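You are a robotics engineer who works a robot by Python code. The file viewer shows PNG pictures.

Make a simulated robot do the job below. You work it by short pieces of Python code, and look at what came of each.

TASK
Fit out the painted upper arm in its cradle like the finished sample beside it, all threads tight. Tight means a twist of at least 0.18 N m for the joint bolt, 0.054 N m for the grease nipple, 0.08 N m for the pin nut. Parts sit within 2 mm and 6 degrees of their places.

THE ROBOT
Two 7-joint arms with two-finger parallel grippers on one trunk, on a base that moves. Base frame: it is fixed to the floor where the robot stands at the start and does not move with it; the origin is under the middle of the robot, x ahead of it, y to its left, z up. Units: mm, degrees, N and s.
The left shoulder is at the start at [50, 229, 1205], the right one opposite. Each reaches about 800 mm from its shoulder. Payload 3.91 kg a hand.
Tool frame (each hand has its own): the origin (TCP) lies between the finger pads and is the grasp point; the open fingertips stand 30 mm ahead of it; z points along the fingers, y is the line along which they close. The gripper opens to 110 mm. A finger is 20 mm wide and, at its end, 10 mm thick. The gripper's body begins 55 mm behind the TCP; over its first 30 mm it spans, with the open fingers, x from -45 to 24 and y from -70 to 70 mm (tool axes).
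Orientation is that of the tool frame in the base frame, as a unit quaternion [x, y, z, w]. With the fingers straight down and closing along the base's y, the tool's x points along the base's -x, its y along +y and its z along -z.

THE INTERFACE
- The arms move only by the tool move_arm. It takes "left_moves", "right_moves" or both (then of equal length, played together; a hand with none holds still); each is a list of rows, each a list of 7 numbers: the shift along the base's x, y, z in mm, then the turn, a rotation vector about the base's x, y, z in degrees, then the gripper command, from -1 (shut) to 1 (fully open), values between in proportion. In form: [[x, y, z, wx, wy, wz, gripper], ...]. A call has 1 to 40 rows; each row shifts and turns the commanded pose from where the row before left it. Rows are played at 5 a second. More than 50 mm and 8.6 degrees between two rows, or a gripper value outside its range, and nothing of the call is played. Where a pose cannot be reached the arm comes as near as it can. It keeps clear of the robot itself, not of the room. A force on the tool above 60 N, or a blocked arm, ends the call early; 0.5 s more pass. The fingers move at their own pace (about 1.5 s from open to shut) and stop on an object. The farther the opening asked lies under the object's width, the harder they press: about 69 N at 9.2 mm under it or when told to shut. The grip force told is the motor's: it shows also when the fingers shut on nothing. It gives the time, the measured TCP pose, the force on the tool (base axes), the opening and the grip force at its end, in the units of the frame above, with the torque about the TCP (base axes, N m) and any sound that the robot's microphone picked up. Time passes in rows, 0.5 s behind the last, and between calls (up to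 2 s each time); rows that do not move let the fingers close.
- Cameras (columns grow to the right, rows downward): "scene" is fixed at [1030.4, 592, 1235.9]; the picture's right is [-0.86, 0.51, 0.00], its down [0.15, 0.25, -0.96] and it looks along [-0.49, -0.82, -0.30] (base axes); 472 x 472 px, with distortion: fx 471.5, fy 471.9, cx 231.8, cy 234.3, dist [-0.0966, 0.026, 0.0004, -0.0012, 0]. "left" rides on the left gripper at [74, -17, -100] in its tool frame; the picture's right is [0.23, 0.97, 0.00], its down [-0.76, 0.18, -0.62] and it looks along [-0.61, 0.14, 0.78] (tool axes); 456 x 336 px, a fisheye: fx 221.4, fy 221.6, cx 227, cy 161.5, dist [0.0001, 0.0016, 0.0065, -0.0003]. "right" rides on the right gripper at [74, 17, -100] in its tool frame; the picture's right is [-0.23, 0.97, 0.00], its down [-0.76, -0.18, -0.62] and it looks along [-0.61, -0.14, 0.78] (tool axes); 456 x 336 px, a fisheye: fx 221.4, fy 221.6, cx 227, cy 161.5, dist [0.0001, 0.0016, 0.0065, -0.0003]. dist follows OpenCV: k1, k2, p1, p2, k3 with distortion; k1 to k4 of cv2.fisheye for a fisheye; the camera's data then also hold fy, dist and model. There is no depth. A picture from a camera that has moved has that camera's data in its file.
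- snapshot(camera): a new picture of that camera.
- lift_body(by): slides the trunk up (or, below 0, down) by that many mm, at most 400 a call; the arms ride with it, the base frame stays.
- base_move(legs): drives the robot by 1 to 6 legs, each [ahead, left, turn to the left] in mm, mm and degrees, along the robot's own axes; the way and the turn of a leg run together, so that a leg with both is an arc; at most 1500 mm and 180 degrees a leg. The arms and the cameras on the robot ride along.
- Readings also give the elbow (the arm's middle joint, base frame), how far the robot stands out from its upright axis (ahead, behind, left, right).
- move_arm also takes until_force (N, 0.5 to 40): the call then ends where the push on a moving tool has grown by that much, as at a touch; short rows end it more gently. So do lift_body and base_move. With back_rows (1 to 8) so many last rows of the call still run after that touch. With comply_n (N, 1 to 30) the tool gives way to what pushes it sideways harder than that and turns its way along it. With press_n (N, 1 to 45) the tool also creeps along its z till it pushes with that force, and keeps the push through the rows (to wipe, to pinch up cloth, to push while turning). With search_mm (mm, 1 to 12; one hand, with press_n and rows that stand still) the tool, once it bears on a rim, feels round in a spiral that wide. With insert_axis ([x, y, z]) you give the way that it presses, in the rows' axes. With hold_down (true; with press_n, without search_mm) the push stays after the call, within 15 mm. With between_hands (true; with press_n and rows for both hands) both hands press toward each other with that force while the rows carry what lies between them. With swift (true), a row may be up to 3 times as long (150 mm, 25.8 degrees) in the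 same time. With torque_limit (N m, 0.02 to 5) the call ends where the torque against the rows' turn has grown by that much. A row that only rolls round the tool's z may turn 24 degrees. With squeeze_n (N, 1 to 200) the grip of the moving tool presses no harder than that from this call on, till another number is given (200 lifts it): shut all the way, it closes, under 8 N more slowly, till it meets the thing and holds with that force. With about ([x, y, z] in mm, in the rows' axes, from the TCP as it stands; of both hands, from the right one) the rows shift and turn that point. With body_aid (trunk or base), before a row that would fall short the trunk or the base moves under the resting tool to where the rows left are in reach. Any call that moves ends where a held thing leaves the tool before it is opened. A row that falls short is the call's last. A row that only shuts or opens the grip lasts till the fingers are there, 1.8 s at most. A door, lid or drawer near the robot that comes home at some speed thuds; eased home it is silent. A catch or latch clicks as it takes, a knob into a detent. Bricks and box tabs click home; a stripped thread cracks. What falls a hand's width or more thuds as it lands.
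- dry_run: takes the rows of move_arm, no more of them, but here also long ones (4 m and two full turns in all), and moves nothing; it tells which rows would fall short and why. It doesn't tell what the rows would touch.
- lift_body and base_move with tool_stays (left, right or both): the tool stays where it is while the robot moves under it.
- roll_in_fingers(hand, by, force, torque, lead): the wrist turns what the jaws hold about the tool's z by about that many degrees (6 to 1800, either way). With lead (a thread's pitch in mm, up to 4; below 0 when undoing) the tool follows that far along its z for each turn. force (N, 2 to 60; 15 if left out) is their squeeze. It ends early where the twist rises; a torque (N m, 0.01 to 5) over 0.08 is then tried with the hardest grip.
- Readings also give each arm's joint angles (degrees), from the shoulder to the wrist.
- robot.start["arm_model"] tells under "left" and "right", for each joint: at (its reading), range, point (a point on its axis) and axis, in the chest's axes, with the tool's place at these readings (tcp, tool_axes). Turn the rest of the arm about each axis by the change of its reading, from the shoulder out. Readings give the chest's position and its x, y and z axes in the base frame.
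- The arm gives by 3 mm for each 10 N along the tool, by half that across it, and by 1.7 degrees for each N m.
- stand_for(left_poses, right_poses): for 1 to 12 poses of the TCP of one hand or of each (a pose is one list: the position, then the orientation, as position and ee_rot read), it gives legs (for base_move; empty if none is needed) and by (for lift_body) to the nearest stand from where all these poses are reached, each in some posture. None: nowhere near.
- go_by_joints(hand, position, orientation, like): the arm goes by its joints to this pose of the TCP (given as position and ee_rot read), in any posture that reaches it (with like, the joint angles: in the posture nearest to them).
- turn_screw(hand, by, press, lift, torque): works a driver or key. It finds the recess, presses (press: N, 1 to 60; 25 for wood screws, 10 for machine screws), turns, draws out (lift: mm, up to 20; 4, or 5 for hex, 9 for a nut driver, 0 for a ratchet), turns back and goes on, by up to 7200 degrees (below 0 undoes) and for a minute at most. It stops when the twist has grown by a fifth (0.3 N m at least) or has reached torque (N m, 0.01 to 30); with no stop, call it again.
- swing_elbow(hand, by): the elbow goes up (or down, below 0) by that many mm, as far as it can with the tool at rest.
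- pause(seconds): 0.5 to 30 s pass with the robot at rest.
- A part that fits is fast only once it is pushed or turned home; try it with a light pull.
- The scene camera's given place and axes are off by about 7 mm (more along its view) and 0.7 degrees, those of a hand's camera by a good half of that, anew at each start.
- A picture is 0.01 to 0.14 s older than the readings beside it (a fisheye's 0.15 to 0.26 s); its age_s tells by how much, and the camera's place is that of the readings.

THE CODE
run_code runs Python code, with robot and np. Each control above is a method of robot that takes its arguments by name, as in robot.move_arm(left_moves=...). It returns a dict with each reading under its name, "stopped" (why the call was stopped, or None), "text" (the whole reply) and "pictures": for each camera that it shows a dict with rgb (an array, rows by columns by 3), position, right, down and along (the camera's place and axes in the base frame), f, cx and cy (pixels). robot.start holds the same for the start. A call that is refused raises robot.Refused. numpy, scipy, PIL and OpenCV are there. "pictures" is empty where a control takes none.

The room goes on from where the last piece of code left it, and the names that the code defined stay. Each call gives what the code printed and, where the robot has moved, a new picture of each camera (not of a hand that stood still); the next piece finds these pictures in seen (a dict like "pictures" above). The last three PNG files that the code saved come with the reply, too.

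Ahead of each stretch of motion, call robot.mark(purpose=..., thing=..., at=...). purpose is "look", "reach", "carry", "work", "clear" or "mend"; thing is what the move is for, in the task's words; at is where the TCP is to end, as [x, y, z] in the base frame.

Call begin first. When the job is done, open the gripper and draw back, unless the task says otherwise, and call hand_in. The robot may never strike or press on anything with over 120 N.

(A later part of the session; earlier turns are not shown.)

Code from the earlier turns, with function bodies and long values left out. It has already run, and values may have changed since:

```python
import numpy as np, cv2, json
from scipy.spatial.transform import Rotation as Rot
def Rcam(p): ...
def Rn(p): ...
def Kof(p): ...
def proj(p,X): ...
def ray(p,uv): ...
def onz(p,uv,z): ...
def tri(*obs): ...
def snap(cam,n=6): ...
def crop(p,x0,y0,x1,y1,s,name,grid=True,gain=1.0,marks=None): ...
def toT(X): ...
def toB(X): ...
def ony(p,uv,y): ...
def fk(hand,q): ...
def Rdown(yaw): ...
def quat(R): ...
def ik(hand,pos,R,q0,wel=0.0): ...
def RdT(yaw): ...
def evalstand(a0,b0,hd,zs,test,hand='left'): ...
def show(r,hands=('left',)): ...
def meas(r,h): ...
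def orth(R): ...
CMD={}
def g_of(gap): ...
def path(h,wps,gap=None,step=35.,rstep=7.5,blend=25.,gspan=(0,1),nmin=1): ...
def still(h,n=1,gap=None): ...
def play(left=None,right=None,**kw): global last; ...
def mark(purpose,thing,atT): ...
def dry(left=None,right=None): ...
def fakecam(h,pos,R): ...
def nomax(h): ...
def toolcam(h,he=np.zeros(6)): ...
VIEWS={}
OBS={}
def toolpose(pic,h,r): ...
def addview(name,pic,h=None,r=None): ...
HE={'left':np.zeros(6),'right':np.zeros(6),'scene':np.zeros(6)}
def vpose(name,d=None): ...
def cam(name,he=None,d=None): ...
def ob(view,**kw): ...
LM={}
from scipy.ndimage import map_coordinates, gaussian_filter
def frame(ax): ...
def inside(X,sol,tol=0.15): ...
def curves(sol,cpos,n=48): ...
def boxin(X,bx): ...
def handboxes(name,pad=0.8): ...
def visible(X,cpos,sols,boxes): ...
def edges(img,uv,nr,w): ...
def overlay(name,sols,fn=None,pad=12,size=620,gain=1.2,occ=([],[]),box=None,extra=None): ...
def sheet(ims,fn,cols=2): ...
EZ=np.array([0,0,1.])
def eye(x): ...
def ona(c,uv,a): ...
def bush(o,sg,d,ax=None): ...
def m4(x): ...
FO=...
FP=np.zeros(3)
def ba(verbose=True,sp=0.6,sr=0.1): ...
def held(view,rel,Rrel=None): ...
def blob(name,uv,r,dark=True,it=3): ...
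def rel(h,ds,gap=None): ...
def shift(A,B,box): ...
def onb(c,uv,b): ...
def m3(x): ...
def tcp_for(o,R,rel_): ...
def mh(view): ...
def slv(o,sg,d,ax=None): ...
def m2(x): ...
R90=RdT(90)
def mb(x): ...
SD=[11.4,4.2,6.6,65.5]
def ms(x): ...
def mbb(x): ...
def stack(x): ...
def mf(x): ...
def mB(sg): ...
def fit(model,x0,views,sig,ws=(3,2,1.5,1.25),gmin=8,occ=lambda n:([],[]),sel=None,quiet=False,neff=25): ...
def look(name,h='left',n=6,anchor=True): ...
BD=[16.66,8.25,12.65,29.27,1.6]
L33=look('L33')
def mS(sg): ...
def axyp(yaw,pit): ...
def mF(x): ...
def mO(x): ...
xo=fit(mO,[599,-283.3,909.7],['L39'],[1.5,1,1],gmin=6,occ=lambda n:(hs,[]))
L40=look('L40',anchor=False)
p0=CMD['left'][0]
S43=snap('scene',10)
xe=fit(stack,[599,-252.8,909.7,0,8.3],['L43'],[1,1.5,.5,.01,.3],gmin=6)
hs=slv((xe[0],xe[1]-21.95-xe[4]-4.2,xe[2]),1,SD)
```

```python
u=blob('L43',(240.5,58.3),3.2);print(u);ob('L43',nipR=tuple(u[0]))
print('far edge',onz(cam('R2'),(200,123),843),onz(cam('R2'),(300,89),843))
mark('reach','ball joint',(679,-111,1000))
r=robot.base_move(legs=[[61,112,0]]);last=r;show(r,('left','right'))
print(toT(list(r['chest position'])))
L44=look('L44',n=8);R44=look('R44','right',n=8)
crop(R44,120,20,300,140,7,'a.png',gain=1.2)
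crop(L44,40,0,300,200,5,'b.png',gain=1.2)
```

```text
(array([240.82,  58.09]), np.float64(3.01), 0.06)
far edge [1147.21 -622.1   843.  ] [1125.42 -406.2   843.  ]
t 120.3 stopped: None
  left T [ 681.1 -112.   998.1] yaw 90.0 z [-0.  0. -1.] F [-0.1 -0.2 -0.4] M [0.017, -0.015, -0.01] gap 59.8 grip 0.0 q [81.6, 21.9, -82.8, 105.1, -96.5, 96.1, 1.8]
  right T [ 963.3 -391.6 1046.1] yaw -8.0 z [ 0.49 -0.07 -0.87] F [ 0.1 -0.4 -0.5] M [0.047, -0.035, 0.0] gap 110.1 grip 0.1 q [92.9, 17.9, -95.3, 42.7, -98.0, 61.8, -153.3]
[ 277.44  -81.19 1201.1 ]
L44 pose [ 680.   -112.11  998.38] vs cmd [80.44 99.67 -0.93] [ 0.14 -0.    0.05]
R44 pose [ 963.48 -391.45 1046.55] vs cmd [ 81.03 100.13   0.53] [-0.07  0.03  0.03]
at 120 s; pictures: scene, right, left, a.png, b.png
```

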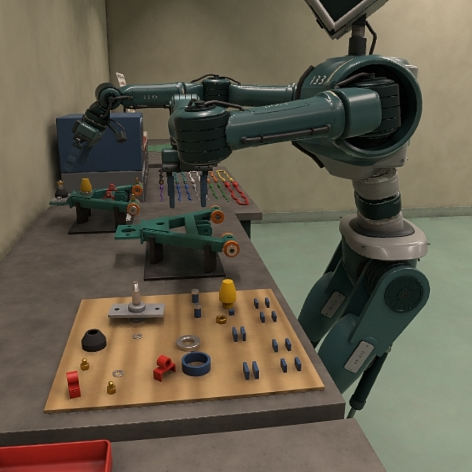

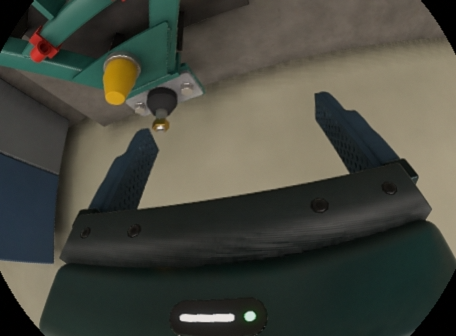

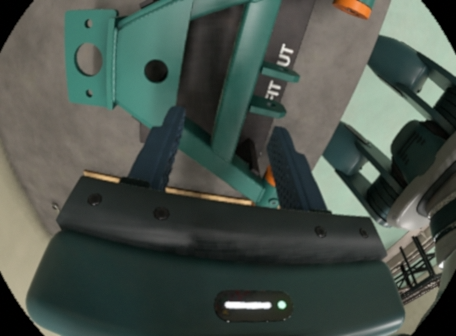

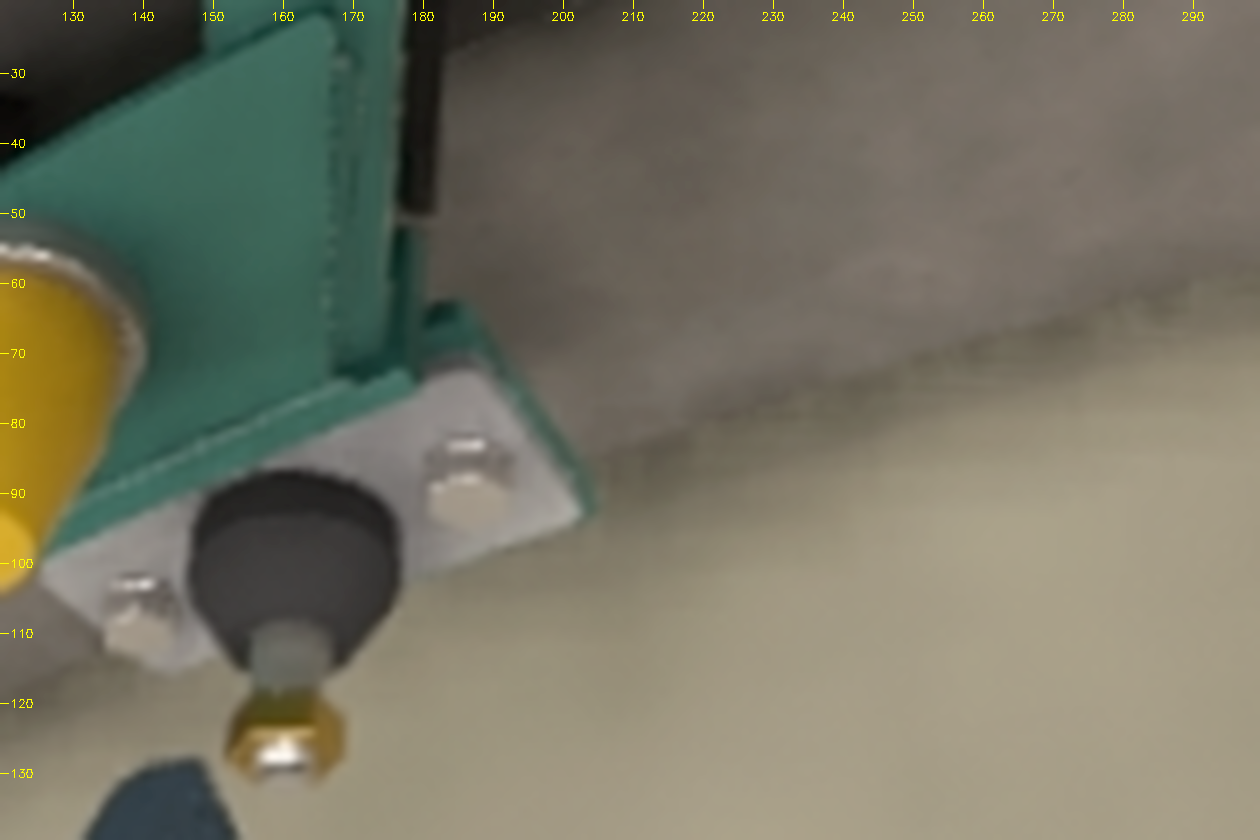

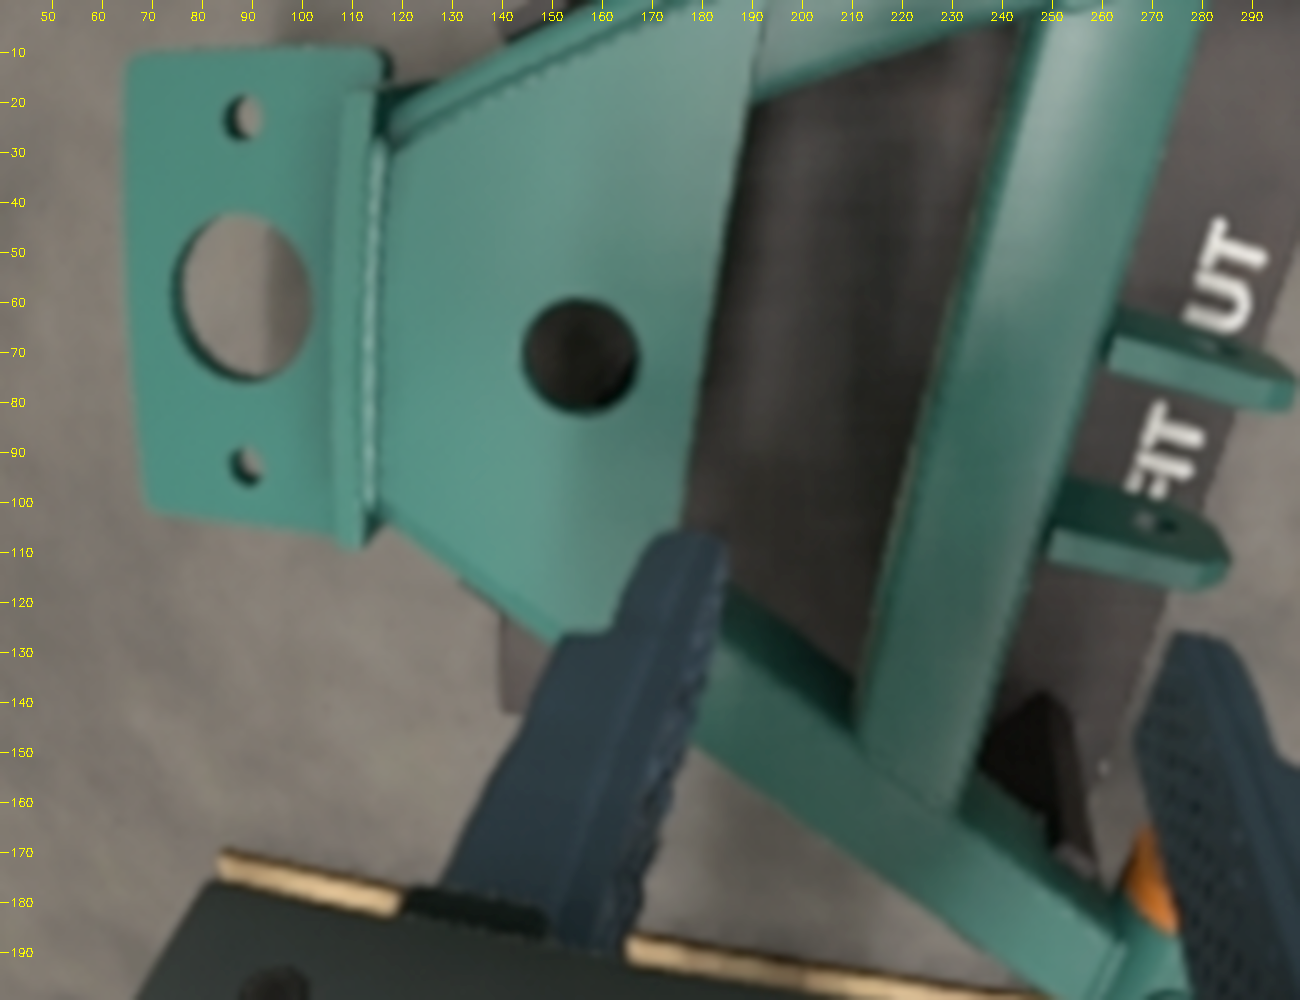

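```python
def circ(c,r,n=40,ax=EZ):
    ax,e1,e2=frame(ax);th=np.linspace(0,2*np.pi,n,endpoint=False);rad=np.outer(np.cos(th),e1)+np.outer(np.sin(th),e2)
    return dict(P=np.array(c)+r*rad,T=np.cross(ax,rad))
def hexa(c,af,ang,n=6):
    Ps=[];Ts=[]
    for k in range(6):
        a=np.radians(ang+60*k);nr=np.array([np.cos(a),np.sin(a),0]);t=np.array([-np.sin(a),np.cos(a),0])
        Ps.append(np.array(c)+nr*af/2+np.outer(np.linspace(-.2,.2,n)*af,t));Ts.append(np.tile(t,(n,1)))
    return dict(P=np.vstack(Ps),T=np.vstack(Ts))
def mring(x): return [(np.array(x[:3]),-EZ,[(0,x[3]),(x[5],x[3])],[(0,x[4])])]
xr=fit(mring,list(LM['ring'])+[18,9.5,6],['L3','L28','L33','L35','L36','L37','S0'],[1,1,1,1,1,1],gmin=5)
xw=fit(lambda x:[circ(x[:3],x[3]),circ(x[:3],x[4])],list(LM['washer1'])+[7.5,4],['L33','L34','L36','L37','L35'],[1,1,1,1,1],gmin=4,ws=(2,1.5,1))
xbh=fit(lambda x:[circ(x[:3],x[3])],list(LM['bumphole'])+[9],['L44','L43','L1','L25','L10'],[1,1,1,1],gmin=6)
xjh=fit(lambda x:[circ(x[:3],x[3])],list(LM['jointhole'])+[15.5],['L44','L43','L1'],[1,1,1,1],gmin=6)
for a0 in (0,20,40):
    xn=fit(lambda x:[hexa(x[:3],x[3],x[4]),circ(x[:3],x[5])],list(LM['nut'])+[16,a0,4.8],['L33','L34','L35','L36'],[1,1,1,1,15,1],gmin=6,ws=(2,1.5,1,1))
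sheet([overlay('L33',mring(xr),size=400),overlay('L36',mring(xr),size=400),overlay('L33',[circ(xw[:3],xw[3]),circ(xw[:3],xw[4])],size=400,pad=5),overlay('L44',[circ(xbh[:3],xbh[3])],size=400),overlay('L44',[circ(xjh[:3],xjh[3])],size=400),overlay('L33',[hexa(xn[:3],xn[3],xn[4]),circ(xn[:3],xn[5])],size=400,pad=5)],'a.png',3)
crop(L33,0,0,175,215,6,'b.png',gain=1.0)
```

```text
fit [706.27 287.6  851.6   18.07  10.21   4.08] sd [0.07 0.08 0.12 0.05 0.06 0.23] n {'L3': 103, 'L28': 76, 'L33': 67, 'L35': 59, 'L36': 62, 'L37': 63, 'S0': 85} med px 0.40
fit [787.38 249.86 844.48   6.99   4.94] sd [0.21 0.1  0.25 0.06 0.07] n {'L33': 32, 'L34': 46, 'L36': 35, 'L37': 49, 'L35': 32} med px 0.28
fit [ 744.61 -128.58  926.31    9.58] sd [0.09 0.07 0.08 0.05] n {'L44': 24, 'L43': 36, 'L1': 27, 'L25': 40, 'L10': 40} med px 0.21
fit [ 816.6  -128.04  912.07   15.16] sd [0.26 0.18 0.36 0.09] n {'L44': 24, 'L43': 22, 'L1': 31} med px 0.41
fit [645.06 218.06 851.47  16.42  -3.27   4.91] sd [0.04 0.07 0.22 0.09 1.17 0.04] n {'L33': 31, 'L34': 38, 'L35': 32, 'L36': 34} med px 0.29
fit [645.   218.03 851.32  16.22  19.58   4.86] sd [0.04 0.07 0.22 0.09 1.14 0.04] n {'L33': 32, 'L34': 33, 'L35': 30, 'L36': 34} med px 0.24
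fit [644.98 218.06 851.19  15.69  34.48   4.85] sd [0.04 0.07 0.23 0.09 1.19 0.04] n {'L33': 29, 'L34': 35, 'L35': 34, 'L36': 34} med px 0.27
at 120 s; pictures: a.png, b.png
```

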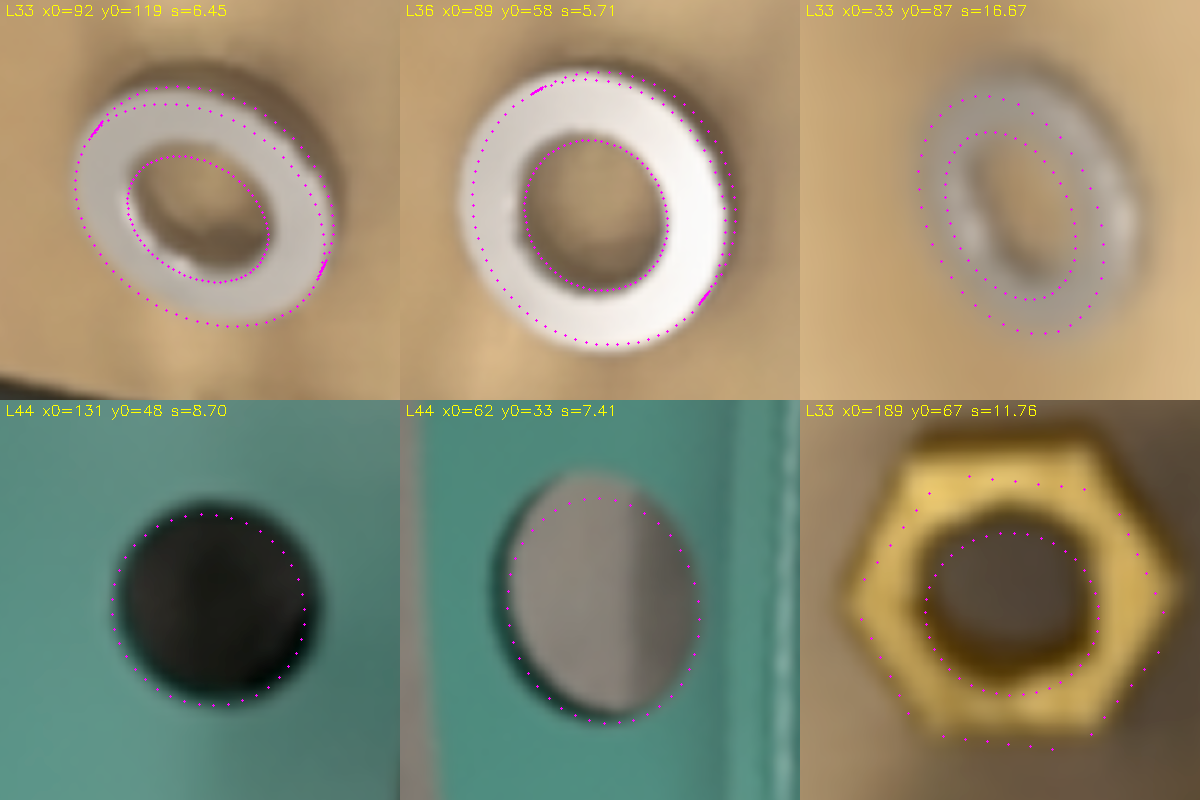

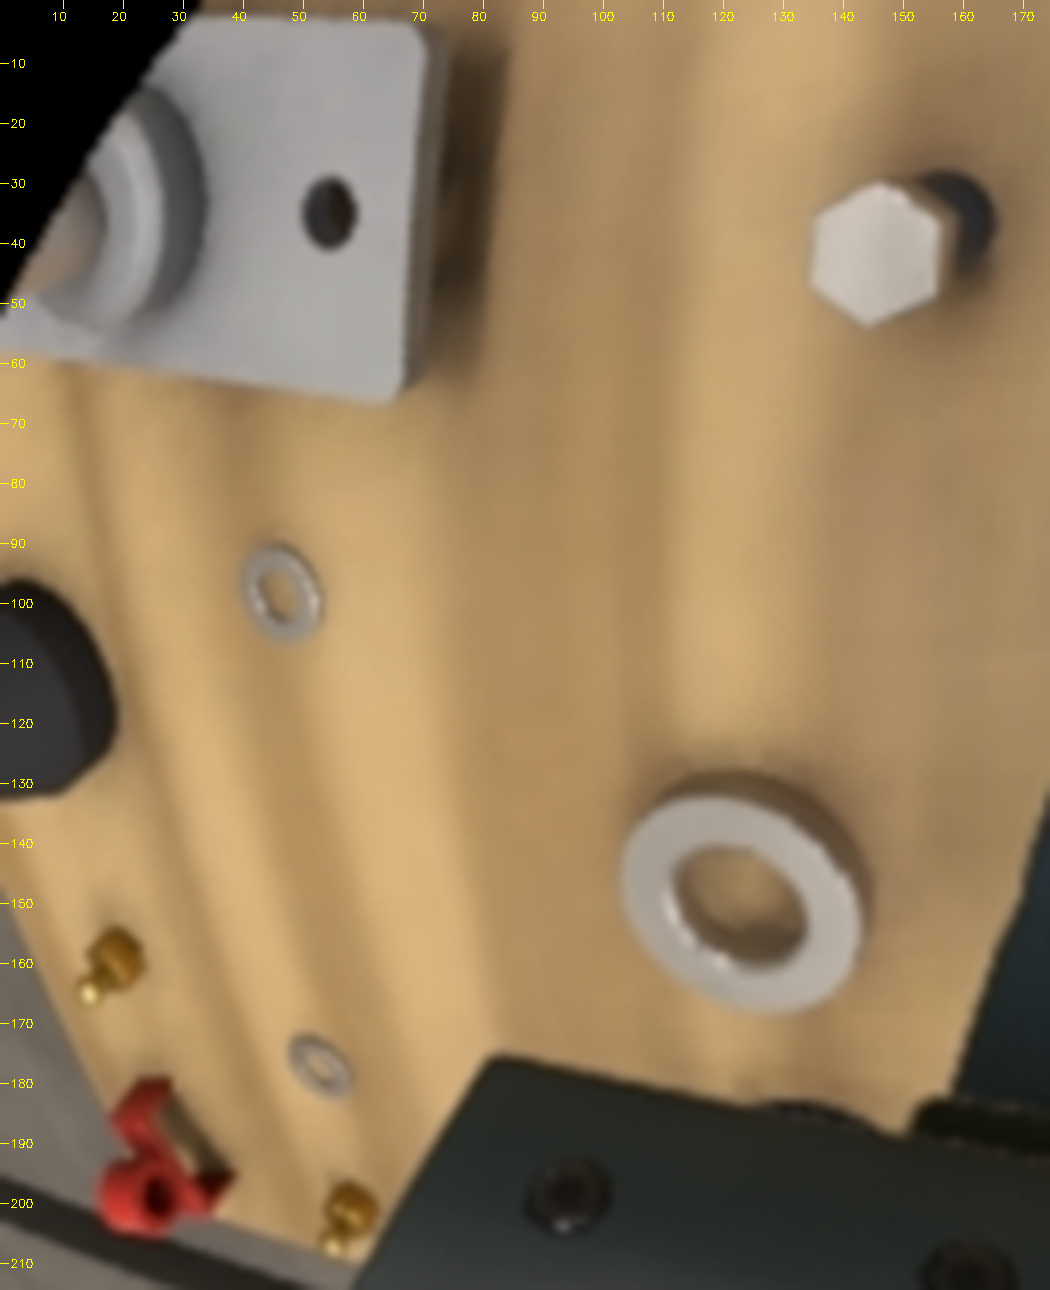

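```python
FEAT={'holeG':lambda im:im[...,0]-im[...,1],'grey':lambda im:im[...,2]-.55*im[...,0],'bright':lambda im:im.mean(-1),'dark':lambda im:-im.mean(-1),
      'yellow':lambda im:im[...,1]+im[...,0]-1.2*im[...,2],'red':lambda im:im[...,0]-im[...,1],'nogrey':lambda im:-(im[...,2]-.55*im[...,0])}
def sedges(f,uv,nr,w):
    t=np.arange(-w,w+.01,.25);q=uv[:,None]+nr[:,None]*t[None,:,None]
    pr=map_coordinates(f,[q[...,1],q[...,0]],order=3,prefilter=False,mode='nearest');g=-np.gradient(pr,axis=1)*4
    i=np.argmax(g,1);ok=(i>0)&(i<len(t)-1);i=np.clip(i,1,len(t)-2);k=np.arange(len(uv))
    a,b,c=g[k,i-1],g[k,i],g[k,i+1];return t[i]+.25*np.clip((a-c)/(2*(a-2*b+c)-1e-9),-1,1),b*ok
def flat(view,c,shapes,ws=(4,2.5,1.5,1.25),gmin=2,free=True,ang=None,occ=None,extra=None):
    """shapes: list of (kind,size,feature); fits x,y (z fixed) [,angle], and a size offset per shape"""
    C=cam(view);im=C['rgb'].astype(float);F=[FEAT[s[2]](im) for s in shapes];H,W=im.shape[:2]
    x=np.r_[c[0],c[1],0 if ang is None else ang,np.zeros(len(shapes))];x0=x.copy();sig=np.r_[5,5,1e-3 if ang is None else 20,np.full(len(shapes),1. if free else 1e-3)]
    def mod(x): return [circ((x[0],x[1],c[2]),s[1]+x[3+i]) if s[0]=='c' else hexa((x[0],x[1],c[2]),s[1]+x[3+i],x[2]) for i,s in enumerate(shapes)]
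    for w in ws:
        D=[]
        for m,f in zip(mod(x),F):
            uv=proj(C,m['P']);t=proj(C,m['P']+.1*m['T'])-uv;t/=np.linalg.norm(t,axis=1)[:,None];nr=np.c_[-t[:,1],t[:,0]]
            vis=visible(m['P'],C['position'],occ or [],handboxes(view,.3))&(uv[:,0]>2)&(uv[:,1]>2)&(uv[:,0]<W-3)&(uv[:,1]<H-3)
            if C['model']=='fisheye': vis&=np.hypot(uv[:,0]-227,uv[:,1]-161.5)<248
            d,g=sedges(f,uv,nr,w);vis&=g>max(gmin,.25*np.median(g[vis]) if vis.any() else 0);D.append((vis,uv[vis]+nr[vis]*d[vis,None],nr[vis]))
        data=lambda x:np.concatenate([((proj(C,m['P'][v])-tg)*nr).sum(1) for m,(v,tg,nr) in zip(mod(x),D)])
        if sum(v.sum() for v,_,_ in D)<8: return None
        for it in range(4):
            e=data(x);J=np.array([(data(x+np.eye(len(x))[k]*sig[k]*1e-2)-e)/1e-2 for k in range(len(x))]).T
            ww=1/.4/np.sqrt(1+(e/(.3*w))**2);A=np.vstack([J*ww[:,None],np.eye(len(x))]);x=x+np.linalg.lstsq(A,np.r_[-e*ww,-(x-x0)/sig],rcond=None)[0]*sig
    X=np.array([x[0],x[1],c[2]]);n=sum(v.sum() for v,_,_ in D)
    return dict(X=X,uv=tuple(proj(C,X)[0]),ang=x[2],size=[round(s[1]+x[3+i],2) for i,s in enumerate(shapes)],err=float(np.median(np.abs(data(x)))),frac=n/sum(len(v) for v,_,_ in D),mod=mod(x))
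SH={'ring':[('c',18.5,'grey'),('c',10.3,'nogrey')],'washer1':[('c',8,'grey'),('c',4.3,'nogrey')],'washer2':[('c',8,'grey'),('c',4.3,'nogrey')],
    'bumphole':[('c',10.3,'holeG')],'jointhole':[('c',16,'holeG')],'boltL':[('c',4.2,'holeG')],'boltR':[('c',4.2,'holeG')],
    'nipL':[('c',2.8,'holeG')],'nipR':[('c',2.8,'holeG')],'nut':[('c',5,'dark')],'jhole':[('c',4.2,'dark')],'jhole2':[('c',4.2,'dark')],
    'bolt1':[('c',7,'grey')],'bolt2':[('c',7,'grey')],'bump top':[('c',9.5,'bright')]}
def autoobs(view,keys,verbose=True):
    C=cam(view);ims=[]
    for k in keys:
        uv=proj(C,LM[k])[0]
        if not(3<uv[0]<453 and 3<uv[1]<215): continue
        s=flat(view,LM[k],SH[k])
        if s is None: continue
        good=s['frac']>.7 and s['err']<.3
        if verbose: print(view,k,(s['X']-LM[k])[:2].round(1),s['size'],'err %.2f frac %.2f'%(s['err'],s['frac']),'' if good else 'REJ')
        if good: OBS.setdefault(k,{})[view]=s['uv']
BOARD=['ring','washer1','washer2','nut','jhole','jhole2','bolt1','bolt2','bump top'];ARM=['bumphole','jointhole','boltL','boltR','nipL','nipR']
for v in ['L3','L7','L14','L28','L33','L34','L35','L36','L37']: autoobs(v,BOARD)
for v in ['L1','L25','L27','L43','L44','L18','L22']: autoobs(v,ARM)
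```

```text
L3 ring [0.6 1. ] [np.float64(18.87), np.float64(10.27)] err 0.17 frac 1.00 
L3 washer2 [1.5 3.3] [np.float64(8.13), np.float64(2.47)] err 0.16 frac 0.71 
L3 nut [0.4 0.3] [np.float64(5.36)] err 0.15 frac 1.00 
L3 bolt2 [0.1 0.4] [np.float64(6.54)] err 0.27 frac 1.00 
L7 washer1 [-0.2 -0.6] [np.float64(8.08), np.float64(3.64)] err 0.24 frac 0.89 
L7 jhole [-1.3 -1.4] [np.float64(3.85)] err 0.06 frac 1.00 
L7 bolt1 [-0.2 -0.8] [np.float64(6.55)] err 0.23 frac 1.00 
L7 bolt2 [-0.5 -1.3] [np.float64(6.37)] err 0.13 frac 0.97 
L7 bump top [-0.3 -1.5] [np.float64(8.9)] err 0.12 frac 0.78 
L14 nut [ 1.3 -5.1] [np.float64(4.41)] err 0.08 frac 0.57 REJ
L14 jhole [-0.1 -5.9] [np.float64(3.78)] err 0.04 frac 1.00 
L14 jhole2 [-0.9 -5.7] [np.float64(3.66)] err 0.07 frac 1.00 
L14 bolt1 [ 0.5 -4.9] [np.float64(6.5)] err 0.20 frac 1.00 
L14 bolt2 [ 0.4 -5.5] [np.float64(6.44)] err 0.17 frac 1.00 
L28 ring [-0.5  1.1] [np.float64(18.53), np.float64(10.26)] err 0.20 frac 1.00 
L28 washer2 [-0.8  1.5] [np.float64(8.3), np.float64(3.45)] err 0.28 frac 0.90 
L33 ring [ 0.5 -1.7] [np.float64(18.4), np.float64(10.34)] err 0.19 frac 1.00 
L33 washer1 [-1.6 -1.4] [np.float64(7.62), np.float64(3.97)] err 0.16 frac 1.00 
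L33 nut [ 1.1 -0.9] [np.float64(5.39)] err 0.20 frac 1.00 
L33 jhole [-1.9 -0.1] [np.float64(4.0)] err 0.04 frac 1.00 
L33 bolt2 [ 0.2 -0.5] [np.float64(6.38)] err 0.32 frac 1.00 REJ
L33 bump top [1.5 0.4] [np.float64(8.31)] err 0.12 frac 0.62 REJ
L34 ring [2.1 2. ] [np.float64(18.93), np.float64(10.54)] err 0.18 frac 0.99 
L34 washer1 [1.8 0.9] [np.float64(7.84), np.float64(4.06)] err 0.14 frac 1.00 
L34 nut [1.1 0.9] [np.float64(5.49)] err 0.19 frac 1.00 
L34 jhole [1.1 0.8] [np.float64(4.1)] err 0.04 frac 1.00 
L34 bolt2 [1.4 0.7] [np.float64(6.57)] err 0.35 frac 1.00 REJ
L34 bump top [0.7 0.6] [np.float64(8.63)] err 0.14 frac 0.90 
L35 ring [1.5 3.5] [np.float64(18.97), np.float64(10.95)] err 0.11 frac 1.00 
L35 washer1 [1.4 2.9] [np.float64(7.87), np.float64(4.21)] err 0.08 frac 0.89 
L35 washer2 [1.5 5.1] [np.float64(7.77), np.float64(3.85)] err 0.18 frac 1.00 
L35 nut [0.6 1.8] [np.float64(5.47)] err 0.16 frac 1.00 
L35 bump top [0.8 1.2] [np.float64(8.98)] err 0.04 frac 0.62 REJ
L36 ring [2.4 1.1] [np.float64(18.85), np.float64(10.97)] err 0.09 frac 0.96 
L36 washer1 [1.8 0.1] [np.float64(7.84), np.float64(4.19)] err 0.07 frac 0.90 
L36 washer2 [2.5 1.5] [np.float64(7.68), np.float64(4.05)] err 0.16 frac 1.00 
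L36 nut [ 1.3 -0.1] [np.float64(5.52)] err 0.21 frac 1.00 
L37 ring [3.2 2.8] [np.float64(18.98), np.float64(10.93)] err 0.09 frac 0.99 
L37 washer1 [3.1 1.6] [np.float64(7.85), np.float64(4.03)] err 0.07 frac 1.00 
L37 washer2 [3.8 3.7] [np.float64(7.67), np.float64(3.6)] err 0.18 frac 1.00 
L37 nut [1.8 1.3] [np.float64(5.49)] err 0.12 frac 1.00 
L1 bumphole [0.3 0.3] [np.float64(9.17)] err 0.07 frac 1.00 
L1 jointhole [-0.8 -0.2] [np.float64(16.03)] err 0.10 frac 1.00 
L1 boltL [-0.9 -0.1] [np.float64(3.97)] err 0.06 frac 1.00 
L1 boltR [-0.6  0.2] [np.float64(3.98)] err 0.03 frac 1.00 
L1 nipL [0.9 1.2] [np.float64(3.22)] err 0.08 frac 1.00 
L1 nipR [-0.2  0.4] [np.float64(3.09)] err 0.12 frac 1.00 
L25 bumphole [-1.1 -3. ] [np.float64(9.26)] err 0.15 frac 1.00 
L25 jointhole [ 0.4 -1.9] [np.float64(14.87)] err 0.41 frac 0.78 REJ
L25 boltL [-9.5 -7.4] [np.float64(5.54)] err 0.18 frac 0.65 REJ
L25 boltR [-2.3 -1.4] [np.float64(5.19)] err 0.14 frac 0.82 
L25 nipR [ 1.2 -0.1] [np.float64(2.51)] err 0.11 frac 1.00 
L27 bumphole [-1.3 -3.5] [np.float64(9.62)] err 0.08 frac 0.97 
L27 jointhole [ 1.9 -2.2] [np.float64(15.02)] err 0.31 frac 0.78 REJ
L27 boltR [-2.4 -1.6] [np.float64(5.73)] err 0.18 frac 0.72 
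L27 nipR [-0.4 -0.2] [np.float64(2.46)] err 0.09 frac 1.00 
L43 bumphole [ 0.3 -3.4] [np.float64(9.56)] err 0.16 frac 1.00 
L43 jointhole [-0.6 -4.1] [np.float64(15.54)] err 0.25 frac 0.85 
L43 boltL [ 0.2 -4.8] [np.float64(3.65)] err 0.16 frac 1.00 
L43 boltR [-0.4 -3.3] [np.float64(3.82)] err 0.15 frac 1.00 
L43 nipR [-0.6  0.3] [np.float64(2.29)] err 0.06 frac 1.00 
L44 bumphole [-0.1 -2.7] [np.float64(9.71)] err 0.07 frac 1.00 
L44 jointhole [-0.6 -3.2] [np.float64(16.27)] err 0.19 frac 0.90 
L44 boltL [-0.9 -3.9] [np.float64(3.48)] err 0.14 frac 1.00 
L44 boltR [-1.6 -3. ] [np.float64(3.7)] err 0.08 frac 1.00 
L18 nipL [ 0.4 -0.6] [np.float64(2.45)] err 0.06 frac 1.00 
L22 nipL [ 0.1 -0.6] [np.float64(2.42)] err 0.08 frac 1.00
at 120 s; pictures: none, as the robot has not moved
```

```python
def look(name,h='left',n=6,anchor=True,wait=True):
    global last
    if wait: last=robot.pause(seconds=0.5)
    p=snap(h,n);addview(name,p,h,last);v=VIEWS[name];v['gap']=last[h+'_finger_gap'];v['settled']=True
    dr=np.degrees(Rot.from_matrix(v['R']@CMD[h][1].T).as_rotvec());print(name,'pose',v['p'].round(2),'vs cmd',(v['p']-CMD[h][0]).round(2),dr.round(2),'F',toT(last[h+'_wrist_force']).round(1))
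    if anchor:
        CMD[h][0]=v['p'].copy()
        if np.linalg.norm(dr)>.25: CMD[h][1]=v['R'].copy()
    return p
for n in ['L0','R0','L13','L18','L22','L24','L27','L29','L32','L34']: VIEWS[n]['settled']=True
L45=look('L45',n=8);R45=look('R45','right',n=8,wait=False)
print('shift of picture since the drive ended',shift(L44,L45,(60,10,170,100)))
autoobs('L45',ARM)
for v in ['L13','L24','L29']: autoobs(v,BOARD)
autoobs('L32',ARM)
for k,v in [('boltR','L25'),('boltR','L27'),('washer2','L3')]: OBS[k].pop(v,None)
def ba(verbose=True,sp=0.6,sr=0.08,its=5):
    names=[k for k in OBS if len(OBS[k])>=2]; hv=[n for n in VIEWS if VIEWS[n]['h'] and any(n in OBS[k] for k in names)]
    for k in names:
        if k not in LM: LM[k]=tri(*[(cam(n),np.array(uv)) for n,uv in OBS[k].items()])[0]
    x=np.r_[HE['scene'],HE['left'],HE['right'],FP,np.concatenate([VIEWS[n]['d'] for n in hv]),np.concatenate([LM[k] for k in names])]
    byv={n:[(i,OBS[k][n]) for i,k in enumerate(names) if n in OBS[k]] for n in VIEWS}
    byv={n:(np.array([i for i,_ in v]),np.array([u for _,u in v],float)) for n,v in byv.items() if v}
    o0=21+6*len(hv);hi={'scene':0,'left':6,'right':12}
    sig=np.r_[[5,5,5,.5,.5,.5],[2.5,2.5,2.5,.3,.3,.3],[3,3,3,.3,.3,.3],[.5,1,.6],np.concatenate([[sp]*3+[sr]*3 if VIEWS[n].get('settled') else [3]*3+[.3]*3 for n in hv]),np.full(3*len(names),1e6)]
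    def un(x): return {'scene':x[:6],'left':x[6:12],'right':x[12:18]},dict(zip(hv,x[21:o0].reshape(-1,6))),x[o0:].reshape(-1,3)
    def rv(n,x):
        he,ds,L=un(x)
        if n=='F':
            fp=x[18:21];return (proj(toolcam('left',he['left']),[[a*(10+fp[0]),b*(g/2+fp[1]),30+fp[2]] for a,b,g,_ in FO])-np.array([w[3] for w in FO])).ravel()
        return (proj(cam(n,he,ds.get(n)),L[byv[n][0]])-byv[n][1]).ravel()
    for it in range(its):
        H=np.diag(1/sig**2);g=-x/sig**2;E={}
        for n in list(byv)+['F']:
            if n=='F': idx=list(range(6,12))+[18,19,20]
            else:
                h=VIEWS[n]['h'];idx=list(range(hi[h or 'scene'],hi[h or 'scene']+6))+(list(range(21+6*hv.index(n),27+6*hv.index(n))) if h else [])+[o0+3*i+j for i in byv[n][0] for j in range(3)]
            e=rv(n,x);J=np.zeros((len(e),len(idx)))
            for c,k in enumerate(idx):
                y=x.copy();y[k]+=1e-3;J[:,c]=(rv(n,y)-e)/1e-3
            w=1/(.5 if n=='F' else .3)**2/np.sqrt(1+(e/.6)**2)
            H[np.ix_(idx,idx)]+=J.T@(J*w[:,None]);g[idx]-=J.T@(w*e);E[n]=e.reshape(-1,2)
        x=x+np.linalg.solve(H,g)
    he,ds,L=un(x);HE.update({k:v.copy() for k,v in he.items()});FP[:]=x[18:21]
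    for n in hv: VIEWS[n]['d']=ds[n].copy()
    for k,X in zip(names,L): LM[k]=X.copy()
    if verbose:
        sd=np.sqrt(np.diag(np.linalg.inv(H)))
        for i,k in enumerate(('scene','left','right')): print(k,HE[k],'+-',sd[6*i:6*i+6])
        print('finger',FP)
        for n,e in E.items():
            big=[(names[byv[n][0][j]] if n in byv else j,e[j].round(1).tolist()) for j in range(len(e)) if np.hypot(*e[j])>0.8]
            if verbose>1 or big: print(n,'*' if VIEWS.get(n,{}).get('settled') else ' ','rms %.2f'%np.sqrt((e**2).mean()),VIEWS[n]['d'] if n in hv else '',big)
        if verbose>1:
            for i,k in enumerate(names): print(k,LM[k].round(1),sd[o0+3*i:][:3].round(1))
ba(2)
```

```text
L45 pose [ 680.24 -111.8   998.43] vs cmd [0.24 0.31 0.06] [0.18 0.03 0.12] F [-0.2  0.1 -0.3]
R45 pose [ 963.76 -391.19 1046.15] vs cmd [ 0.28  0.26 -0.39] [-0.09  0.03  0.06] F [-0.2  0.  -0.2]
shift of picture since the drive ended [-0.49  0.77]
L45 bumphole [ 0.9 -1.3] [np.float64(9.67)] err 0.06 frac 1.00 
L45 jointhole [ 0.3 -1.8] [np.float64(16.28)] err 0.15 frac 0.85 
L45 boltL [-0.2 -2.5] [np.float64(3.51)] err 0.10 frac 1.00 
L45 boltR [-0.8 -1.7] [np.float64(3.64)] err 0.07 frac 1.00 
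L13 washer2 [2.  1.9] [np.float64(7.8), np.float64(4.3)] err 0.05 frac 0.12 REJ
L29 ring [2.4 2.1] [np.float64(18.98), np.float64(10.54)] err 0.22 frac 1.00 
L29 washer2 [3.8 3.1] [np.float64(8.05), np.float64(2.93)] err 0.27 frac 0.61 REJ
L32 nipR [0.2 3.5] [np.float64(2.87)] err 0.06 frac 0.28 REJ
scene [ 5.34  1.63 -2.45  0.44  0.05 -0.12] +- [2.   1.74 2.1  0.11 0.16 0.1 ]
left [ 0.93 -0.71 -1.44 -0.27 -0.38  0.4 ] +- [0.54 0.33 0.85 0.1  0.1  0.09]
right [-6.47 -3.53  1.48 -0.17 -0.16 -0.01] +- [1.35 1.34 1.58 0.13 0.16 0.12]
finger [-0.14  1.43  0.  ]
S0   rms 0.19  []
R0 * rms 0.25 [ 0.31 -0.01 -0.05  0.02  0.    0.  ] []
L0 * rms 0.28 [-0.18  0.04  0.35  0.01 -0.03 -0.03] []
L1   rms 0.17 [-0.72 -2.78  0.29  0.22 -0.12 -0.15] []
R2   rms 0.01 [-0.38 -0.35 -0.5  -0.01  0.01 -0.  ] []
L2   rms 0.14 [ 0.47 -0.86 -0.49 -0.22 -0.14 -0.19] []
L3   rms 0.07 [-0.55 -0.12  0.3   0.01 -0.05 -0.14] []
L4   rms 0.16 [ 0.71  0.11  0.29 -0.08  0.1  -0.1 ] []
L5   rms 0.13 [ 0.18  0.87 -0.34  0.15 -0.01 -0.2 ] []
L7   rms 0.07 [ 0.35  0.77  0.62 -0.07  0.04 -0.11] []
L14   rms 0.07 [-0.29  3.79  1.11  0.03 -0.06  0.06] []
L18 * rms 0.03 [ 0.03  0.35  0.09 -0.   -0.    0.  ] []
L22 * rms 0.03 [ 0.28  0.28  0.05 -0.   -0.    0.  ] []
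L25   rms 0.03 [-1.47 -0.19  0.5   0.04 -0.05 -0.18] []
L27 * rms 0.06 [ 0.08 -0.07  0.01  0.   -0.    0.02] []
L28   rms 0.02 [ 1.66  0.06  0.61 -0.02  0.01  0.02] []
L29 * rms 0.07 [-0.25 -0.28 -0.36 -0.    0.02 -0.01] []
L33   rms 0.06 [-0.35  0.04  3.43  0.03  0.05  0.  ] []
L34 * rms 0.06 [-0.21 -0.34 -0.4  -0.    0.01  0.03] []
L35   rms 0.07 [ 0.33 -1.24 -0.73 -0.1  -0.03 -0.27] []
L36   rms 0.07 [-0.65  0.46 -0.4   0.01 -0.1   0.05] []
L37   rms 0.04 [-1.1  -0.82 -1.07 -0.06 -0.    0.04] []
L43   rms 0.15 [-0.03 -0.85  0.3   0.13  0.05  0.44] []
L44   rms 0.08 [ 0.64  1.12  0.37  0.01 -0.02  0.12] []
L45 * rms 0.13 [-0.08  0.02  0.18  0.   -0.02  0.02] []
F   rms 0.30  [(6, [-0.7, -0.5])]
board nr [529.7  92.1 844. ] [0.5 0.6 1. ]
board nl [529.8 422.7 845.5] [0.8 0.9 1.2]
ring [706.3 287.3 853.3] [0.5 0.6 1. ]
nut [645.2 217.7 852.1] [0.4 0.6 1. ]
washer1 [786.6 249.8 846.9] [0.6 0.7 1.1]
bump top [626.2 163.4 897.3] [0.4 0.6 1. ]
bolt1 [683.4 132.4 869.2] [0.4 0.6 1. ]
bolt2 [683.5 192.4 869.2] [0.5 0.6 1. ]
jhole [753.9 190.3 864.7] [0.5 0.6 1. ]
nipL [598.1  -2.2 928.5] [0.4 0.6 1. ]
nipR [ 598.2 -253.2  927.8] [0.5 0.7 1.1]
bumphole [ 744.5 -128.2  926.3] [0.5 0.6 1. ]
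jointhole [ 818.1 -128.4  912.7] [0.6 0.7 1.2]
boltL [818.2 -93.6 913.2] [0.6 0.7 1.1]
boltR [ 817.8 -163.3  912.9] [0.7 0.7 1.2]
cradle nl [608.8   5.9 843.2] [0.6 0.8 1.2]
cradle fl [782.5   7.  845.9] [0.6 0.7 1.1]
S nipR [ 817.3 -613.1  945.3] [1.6 2.9 2. ]
S nipL [ 817.5 -362.1  945.9] [1.2 1.6 1.6]
S bump [ 962.8 -486.7  970.6] [1.5 1.9 1.8]
S clipR [ 892.3 -536.4  934.2] [1.5 2.4 1.9]
S clipL [ 892.7 -437.   934.1] [1.4 2.  1.7]
board fl [898.  422.2 846.5] [1.  1.3 1.4]
washer2 [809.8 352.6 846.9] [0.7 0.8 1.1]
jhole2 [823.4 183.1 865.1] [0.6 0.8 1.1]
board fr [898.1  91.3 845.2] [0.8 0.8 1.2]
at 121 s; pictures: scene
```

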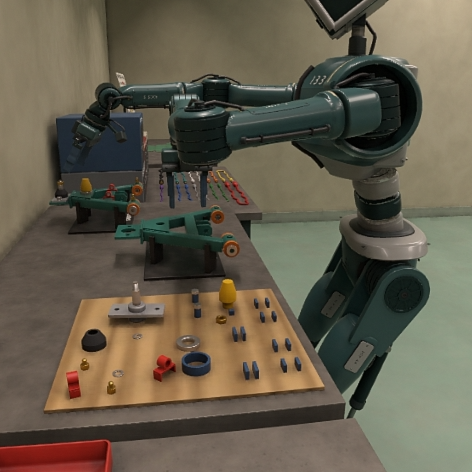

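```python
def rect(c,L,W,ang,n=8,m=.42):
    a=np.radians(ang);u=np.array([np.cos(a),np.sin(a),0]);v=np.array([-np.sin(a),np.cos(a),0]);Ps=[];Ts=[];f=np.linspace(-m,m,n)[:,None]
    for nr,t,hn,ln in((u,v,L/2,W),(v,-u,W/2,L),(-u,-v,L/2,W),(-v,u,W/2,L)):
        Ps.append(np.array(c)+nr*hn+f*ln*t);Ts.append(np.tile(t,(n,1)))
    return dict(P=np.vstack(Ps),T=np.vstack(Ts))
jc=(LM['jhole']+LM['jhole2'])/2;d=LM['jhole2']-LM['jhole'];ja=np.degrees(np.arctan2(d[1],d[0]));print(jc,ja,np.linalg.norm(d))
def joint(x):
    c=np.array(x[:3]);L,W,Rc,hc,r0,r1,h1,r2,h2=x[4:13];u=np.array([np.cos(np.radians(x[3])),np.sin(np.radians(x[3])),0])
    return [rect(c,L,W,x[3]),circ(c+35*u,4,16),circ(c-35*u,4,16),(c,EZ,[(0,Rc),(hc-1,Rc),(hc,Rc-1),(hc,r0),(h1,r1),(h1,r2),(h2,r2)],[])]
x0=list(jc)+[ja,94,40,15,7,7.5,6.3,38,4.8,54]
xJ=fit(joint,x0,['S0','L14','L7','L4','L1','L34'],[.3,.3,.3,.3,3,3,1,2,1,1,3,1,3],gmin=5)
sheet([overlay(v,joint(xJ)) for v in ['S0','L14','L4','L34']],'a.png')
```

```text
[788.65 186.7  864.89] -5.926053979208661 69.95542646828784
fit [788.84 186.77 864.61  -5.85  94.59  44.33  14.99   8.93   6.11   6.06  35.95   4.53  51.62] sd [0.1  0.08 0.11 0.17 0.32 0.28 0.07 0.12 0.16 0.28 0.31 0.22 0.31] n {'S0': 352, 'L14': 292, 'L7': 73, 'L4': 4, 'L1': 302, 'L34': 126} med px 0.19
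at 121 s; pictures: a.png
```

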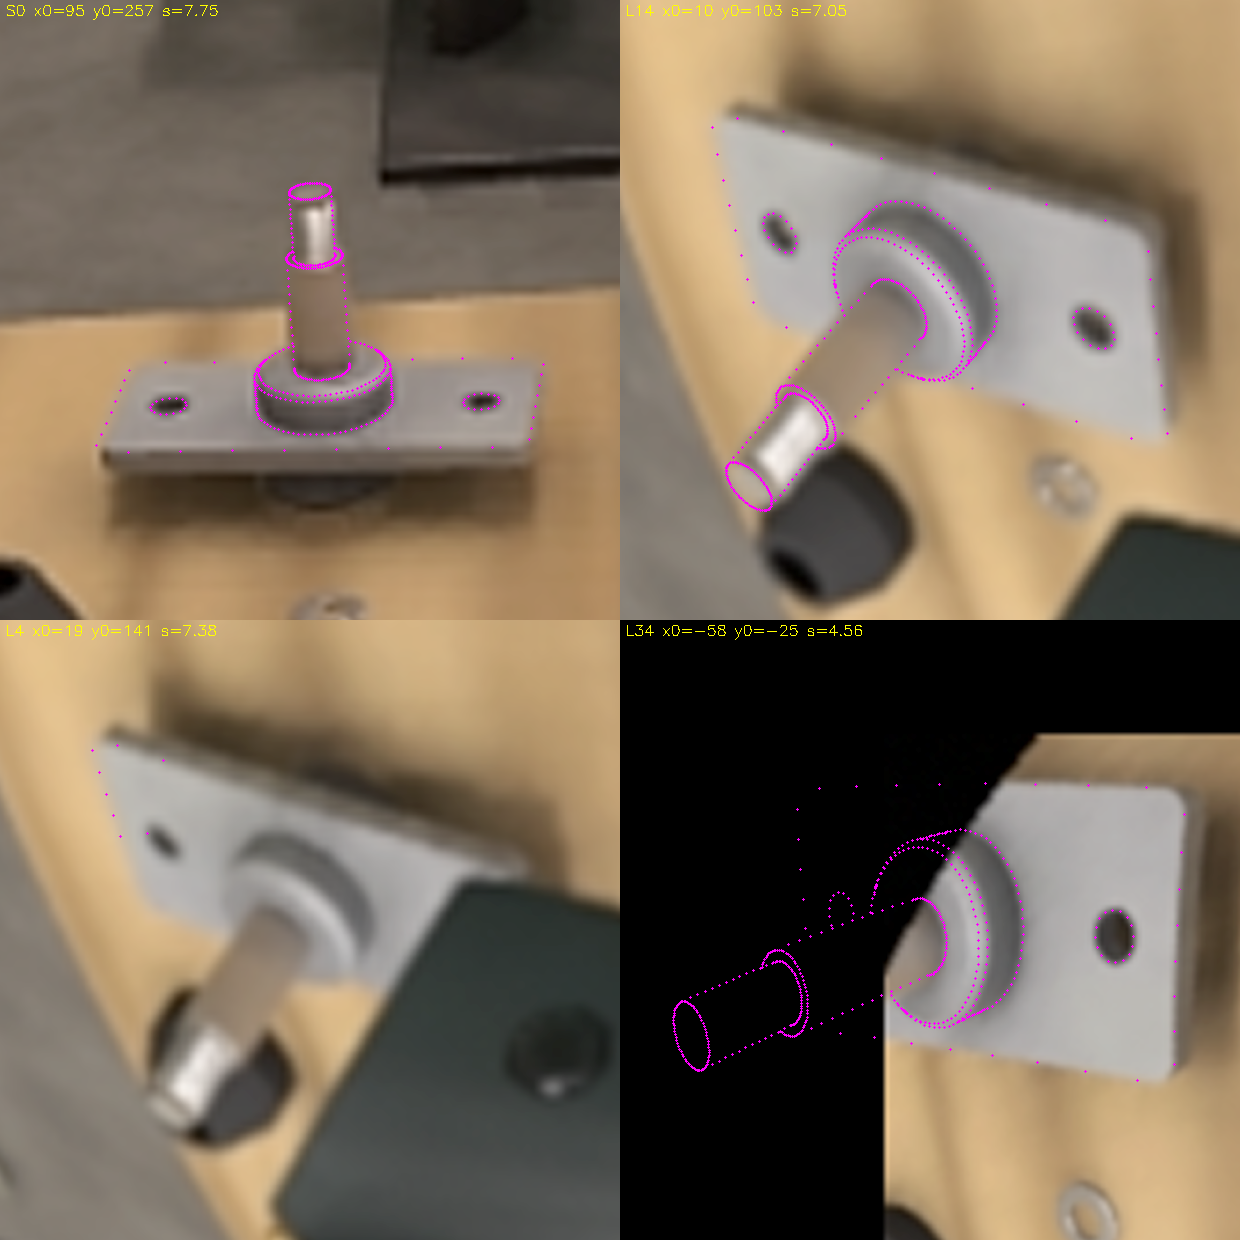

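```python
JD=list(xJ[4:13])
tg=np.array([788.8,186.8,899.5])
rows=path('left',[((775,150,985),RdT(84.1)),((788.8,186.8,950),None),(tg,None)],gap=44,blend=18)
t=dry(rows)
if 'every row' in t:
    mark('reach','ball joint',tg-[0,0,3.5])
    r=play(rows)
    L46=look('L46')
    autoobs('L46',BOARD)
    xj=fit(lambda x:joint(list(x)+JD),xJ[:4],['L46'],[1.5,1.5,.5,.5],gmin=5)
    overlay('L46',joint(list(xj)+JD),'a.png',size=800)
```

```text
13 rows; every row is in reach
t 124.2 stopped: None
  left T [788.7 187.  901.1] yaw 84.2 z [-0.  0. -1.] F [-0.1 -0.  -0.5] M [0.029, 0.034, -0.02] gap 43.7 grip 0.1 q [70.6, 62.0, -84.1, 95.3, -100.1, 79.7, -52.8]
  > left joints allow a turn about the tool's z of: [120.0, -220.0]
  cmd [788.8 186.8 899.5] meas-cmd [[-0.1, 0.2, 1.6], [-0.7, 0.2, 1.9]] drot [0.07 0.09 0.11]
L46 pose [788.61 187.7  901.69] vs cmd [-0.19  0.9   2.19] [0.03 0.1  0.08] F [ 0.4  0.1 -0.2]
L46 washer1 [-0.2 -0.1] [np.float64(8.13), np.float64(4.23)] err 0.07 frac 0.66 REJ
L46 nut [-1.7  0.5] [np.float64(4.89)] err 0.15 frac 1.00 
L46 jhole2 [0.1 0. ] [np.float64(4.32)] err 0.07 frac 0.57 REJ
L46 bolt1 [-0.1 -0.2] [np.float64(6.53)] err 0.19 frac 1.00 
L46 bolt2 [-0.3  0.2] [np.float64(6.68)] err 0.12 frac 1.00 
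L46 bump top [-0.8 -0.4] [np.float64(9.15)] err 0.18 frac 1.00 
fit [789.24 186.89 864.55  -5.86] sd [0.08 0.22 0.32 0.33] n {'L46': 246} med px 0.42
at 125 s; pictures: scene, left, a.png
```

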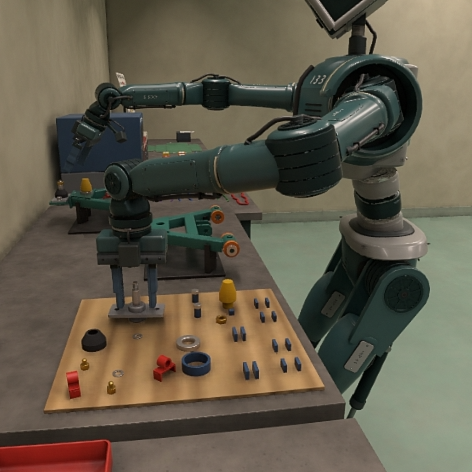

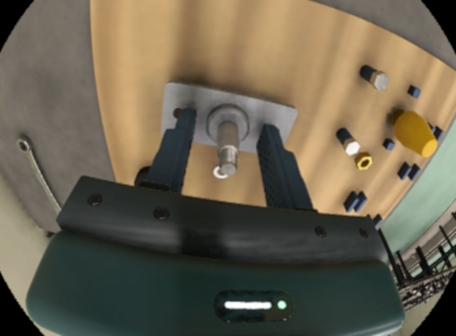

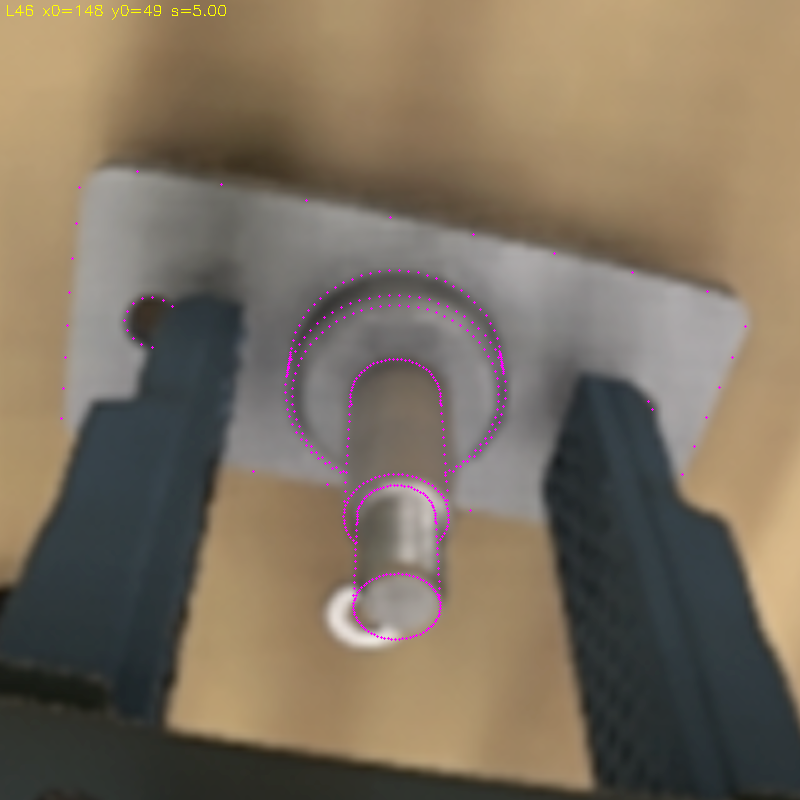

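```python
r=play(rel('left',[(.5,-.8,-5.3)])+still('left',1,gap=0))
L47=look('L47',wait=False)
xj=fit(lambda x:joint(list(x)+JD),xj,['L47'],[1,1,.3,.5],gmin=5)
P_,R=vpose('L47');relJ=R.T@(xj[:3]-P_);yaw47=np.degrees(np.arctan2(-R[1,0],-R[0,0]));dJ=xj[3]+90-yaw47;print(relJ,dJ)
Rj=RdT(179.9-dJ)
tg=tcp_for((818.1,-128.4,938),Rj,relJ);print(tg)
rows=path('left',[(P_+[0,0,45],None),((800,90,1000),RdT(115)),((818,-110,1000),Rj),((tg[0],tg[1],985),None),(tg,None)],step=30,blend=14)
t=dry(rows)
if 'every row' in t and 26<r['left_finger_gap']<32:
    mark('carry','ball joint',tg-[0,0,20])
    r=play(rows)
    L48=look('L48');S48=snap('scene',8);addview('S48',S48)
    def heldJ(v):
        P_,R=vpose(v);return joint(list(P_+R@relJ)+[np.degrees(np.arctan2(-R[1,0],-R[0,0]))+dJ-90]+JD)
    armm=[circ(LM['jointhole'],16.2),circ(LM['boltL'],3.7,16),circ(LM['boltR'],3.7,16),circ(LM['bumphole'],9.7)]
    sheet([overlay('L48',heldJ('L48')+armm,box=(130,30,200)),overlay('S48',heldJ('L48')+armm)],'a.png')
```

```text
t 125.6 stopped: None
  left T [788.4 187.9 896.9] yaw 84.2 z [-0.  0. -1.] F [-0.2  0.9  0. ] M [0.028, 0.011, -0.02] gap 29.1 grip 68.8 q [70.0, 61.7, -84.3, 94.9, -100.5, 79.1, -52.8]
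  > left joints allow a turn about the tool's z of: [120.0, -220.0]
  cmd [789.11 186.9  896.39] meas-cmd [[-0.7, 1.0, 0.5], [-1.4, -0.0, -0.8]] drot [0.07 0.09 0.11]
L47 pose [788.39 187.74 895.89] vs cmd [-0.73  0.84 -0.5 ] [0.05 0.11 0.11] F [-0.2  0.9  0. ]
fit [788.44 186.9  864.5   -5.84] sd [0.08 0.16 0.23 0.27] n {'L47': 214} med px 0.31
[ 0.86 -0.2  31.39] -0.05097360081640545
[ 817.24 -128.6   969.39]
17 rows; every row is in reach
t 130.0 stopped: None
  left T [ 816.2 -127.3  968.8] yaw -179.9 z [-0. -0. -1.] F [-0.7 -0.1 -3.7] M [-0.022, 0.002, 0.0] gap 29.1 grip 68.7 q [79.8, 12.3, -81.1, 68.8, -101.5, 92.5, 64.6]
  > left joints allow a turn about the tool's z of: [230.0, -110.0]
  cmd [ 817.24 -128.6   969.39] meas-cmd [[-1.0, 1.3, -0.6], [-1.1, 0.1, -0.6]] drot [-0.04  0.23  0.1 ]
L48 pose [ 816.31 -127.51  968.75] vs cmd [-0.93  1.09 -0.63] [-0.05  0.17 -0.09] F [ 0.6 -0.1 -3.7]
at 131 s; pictures: scene, left, a.png
```

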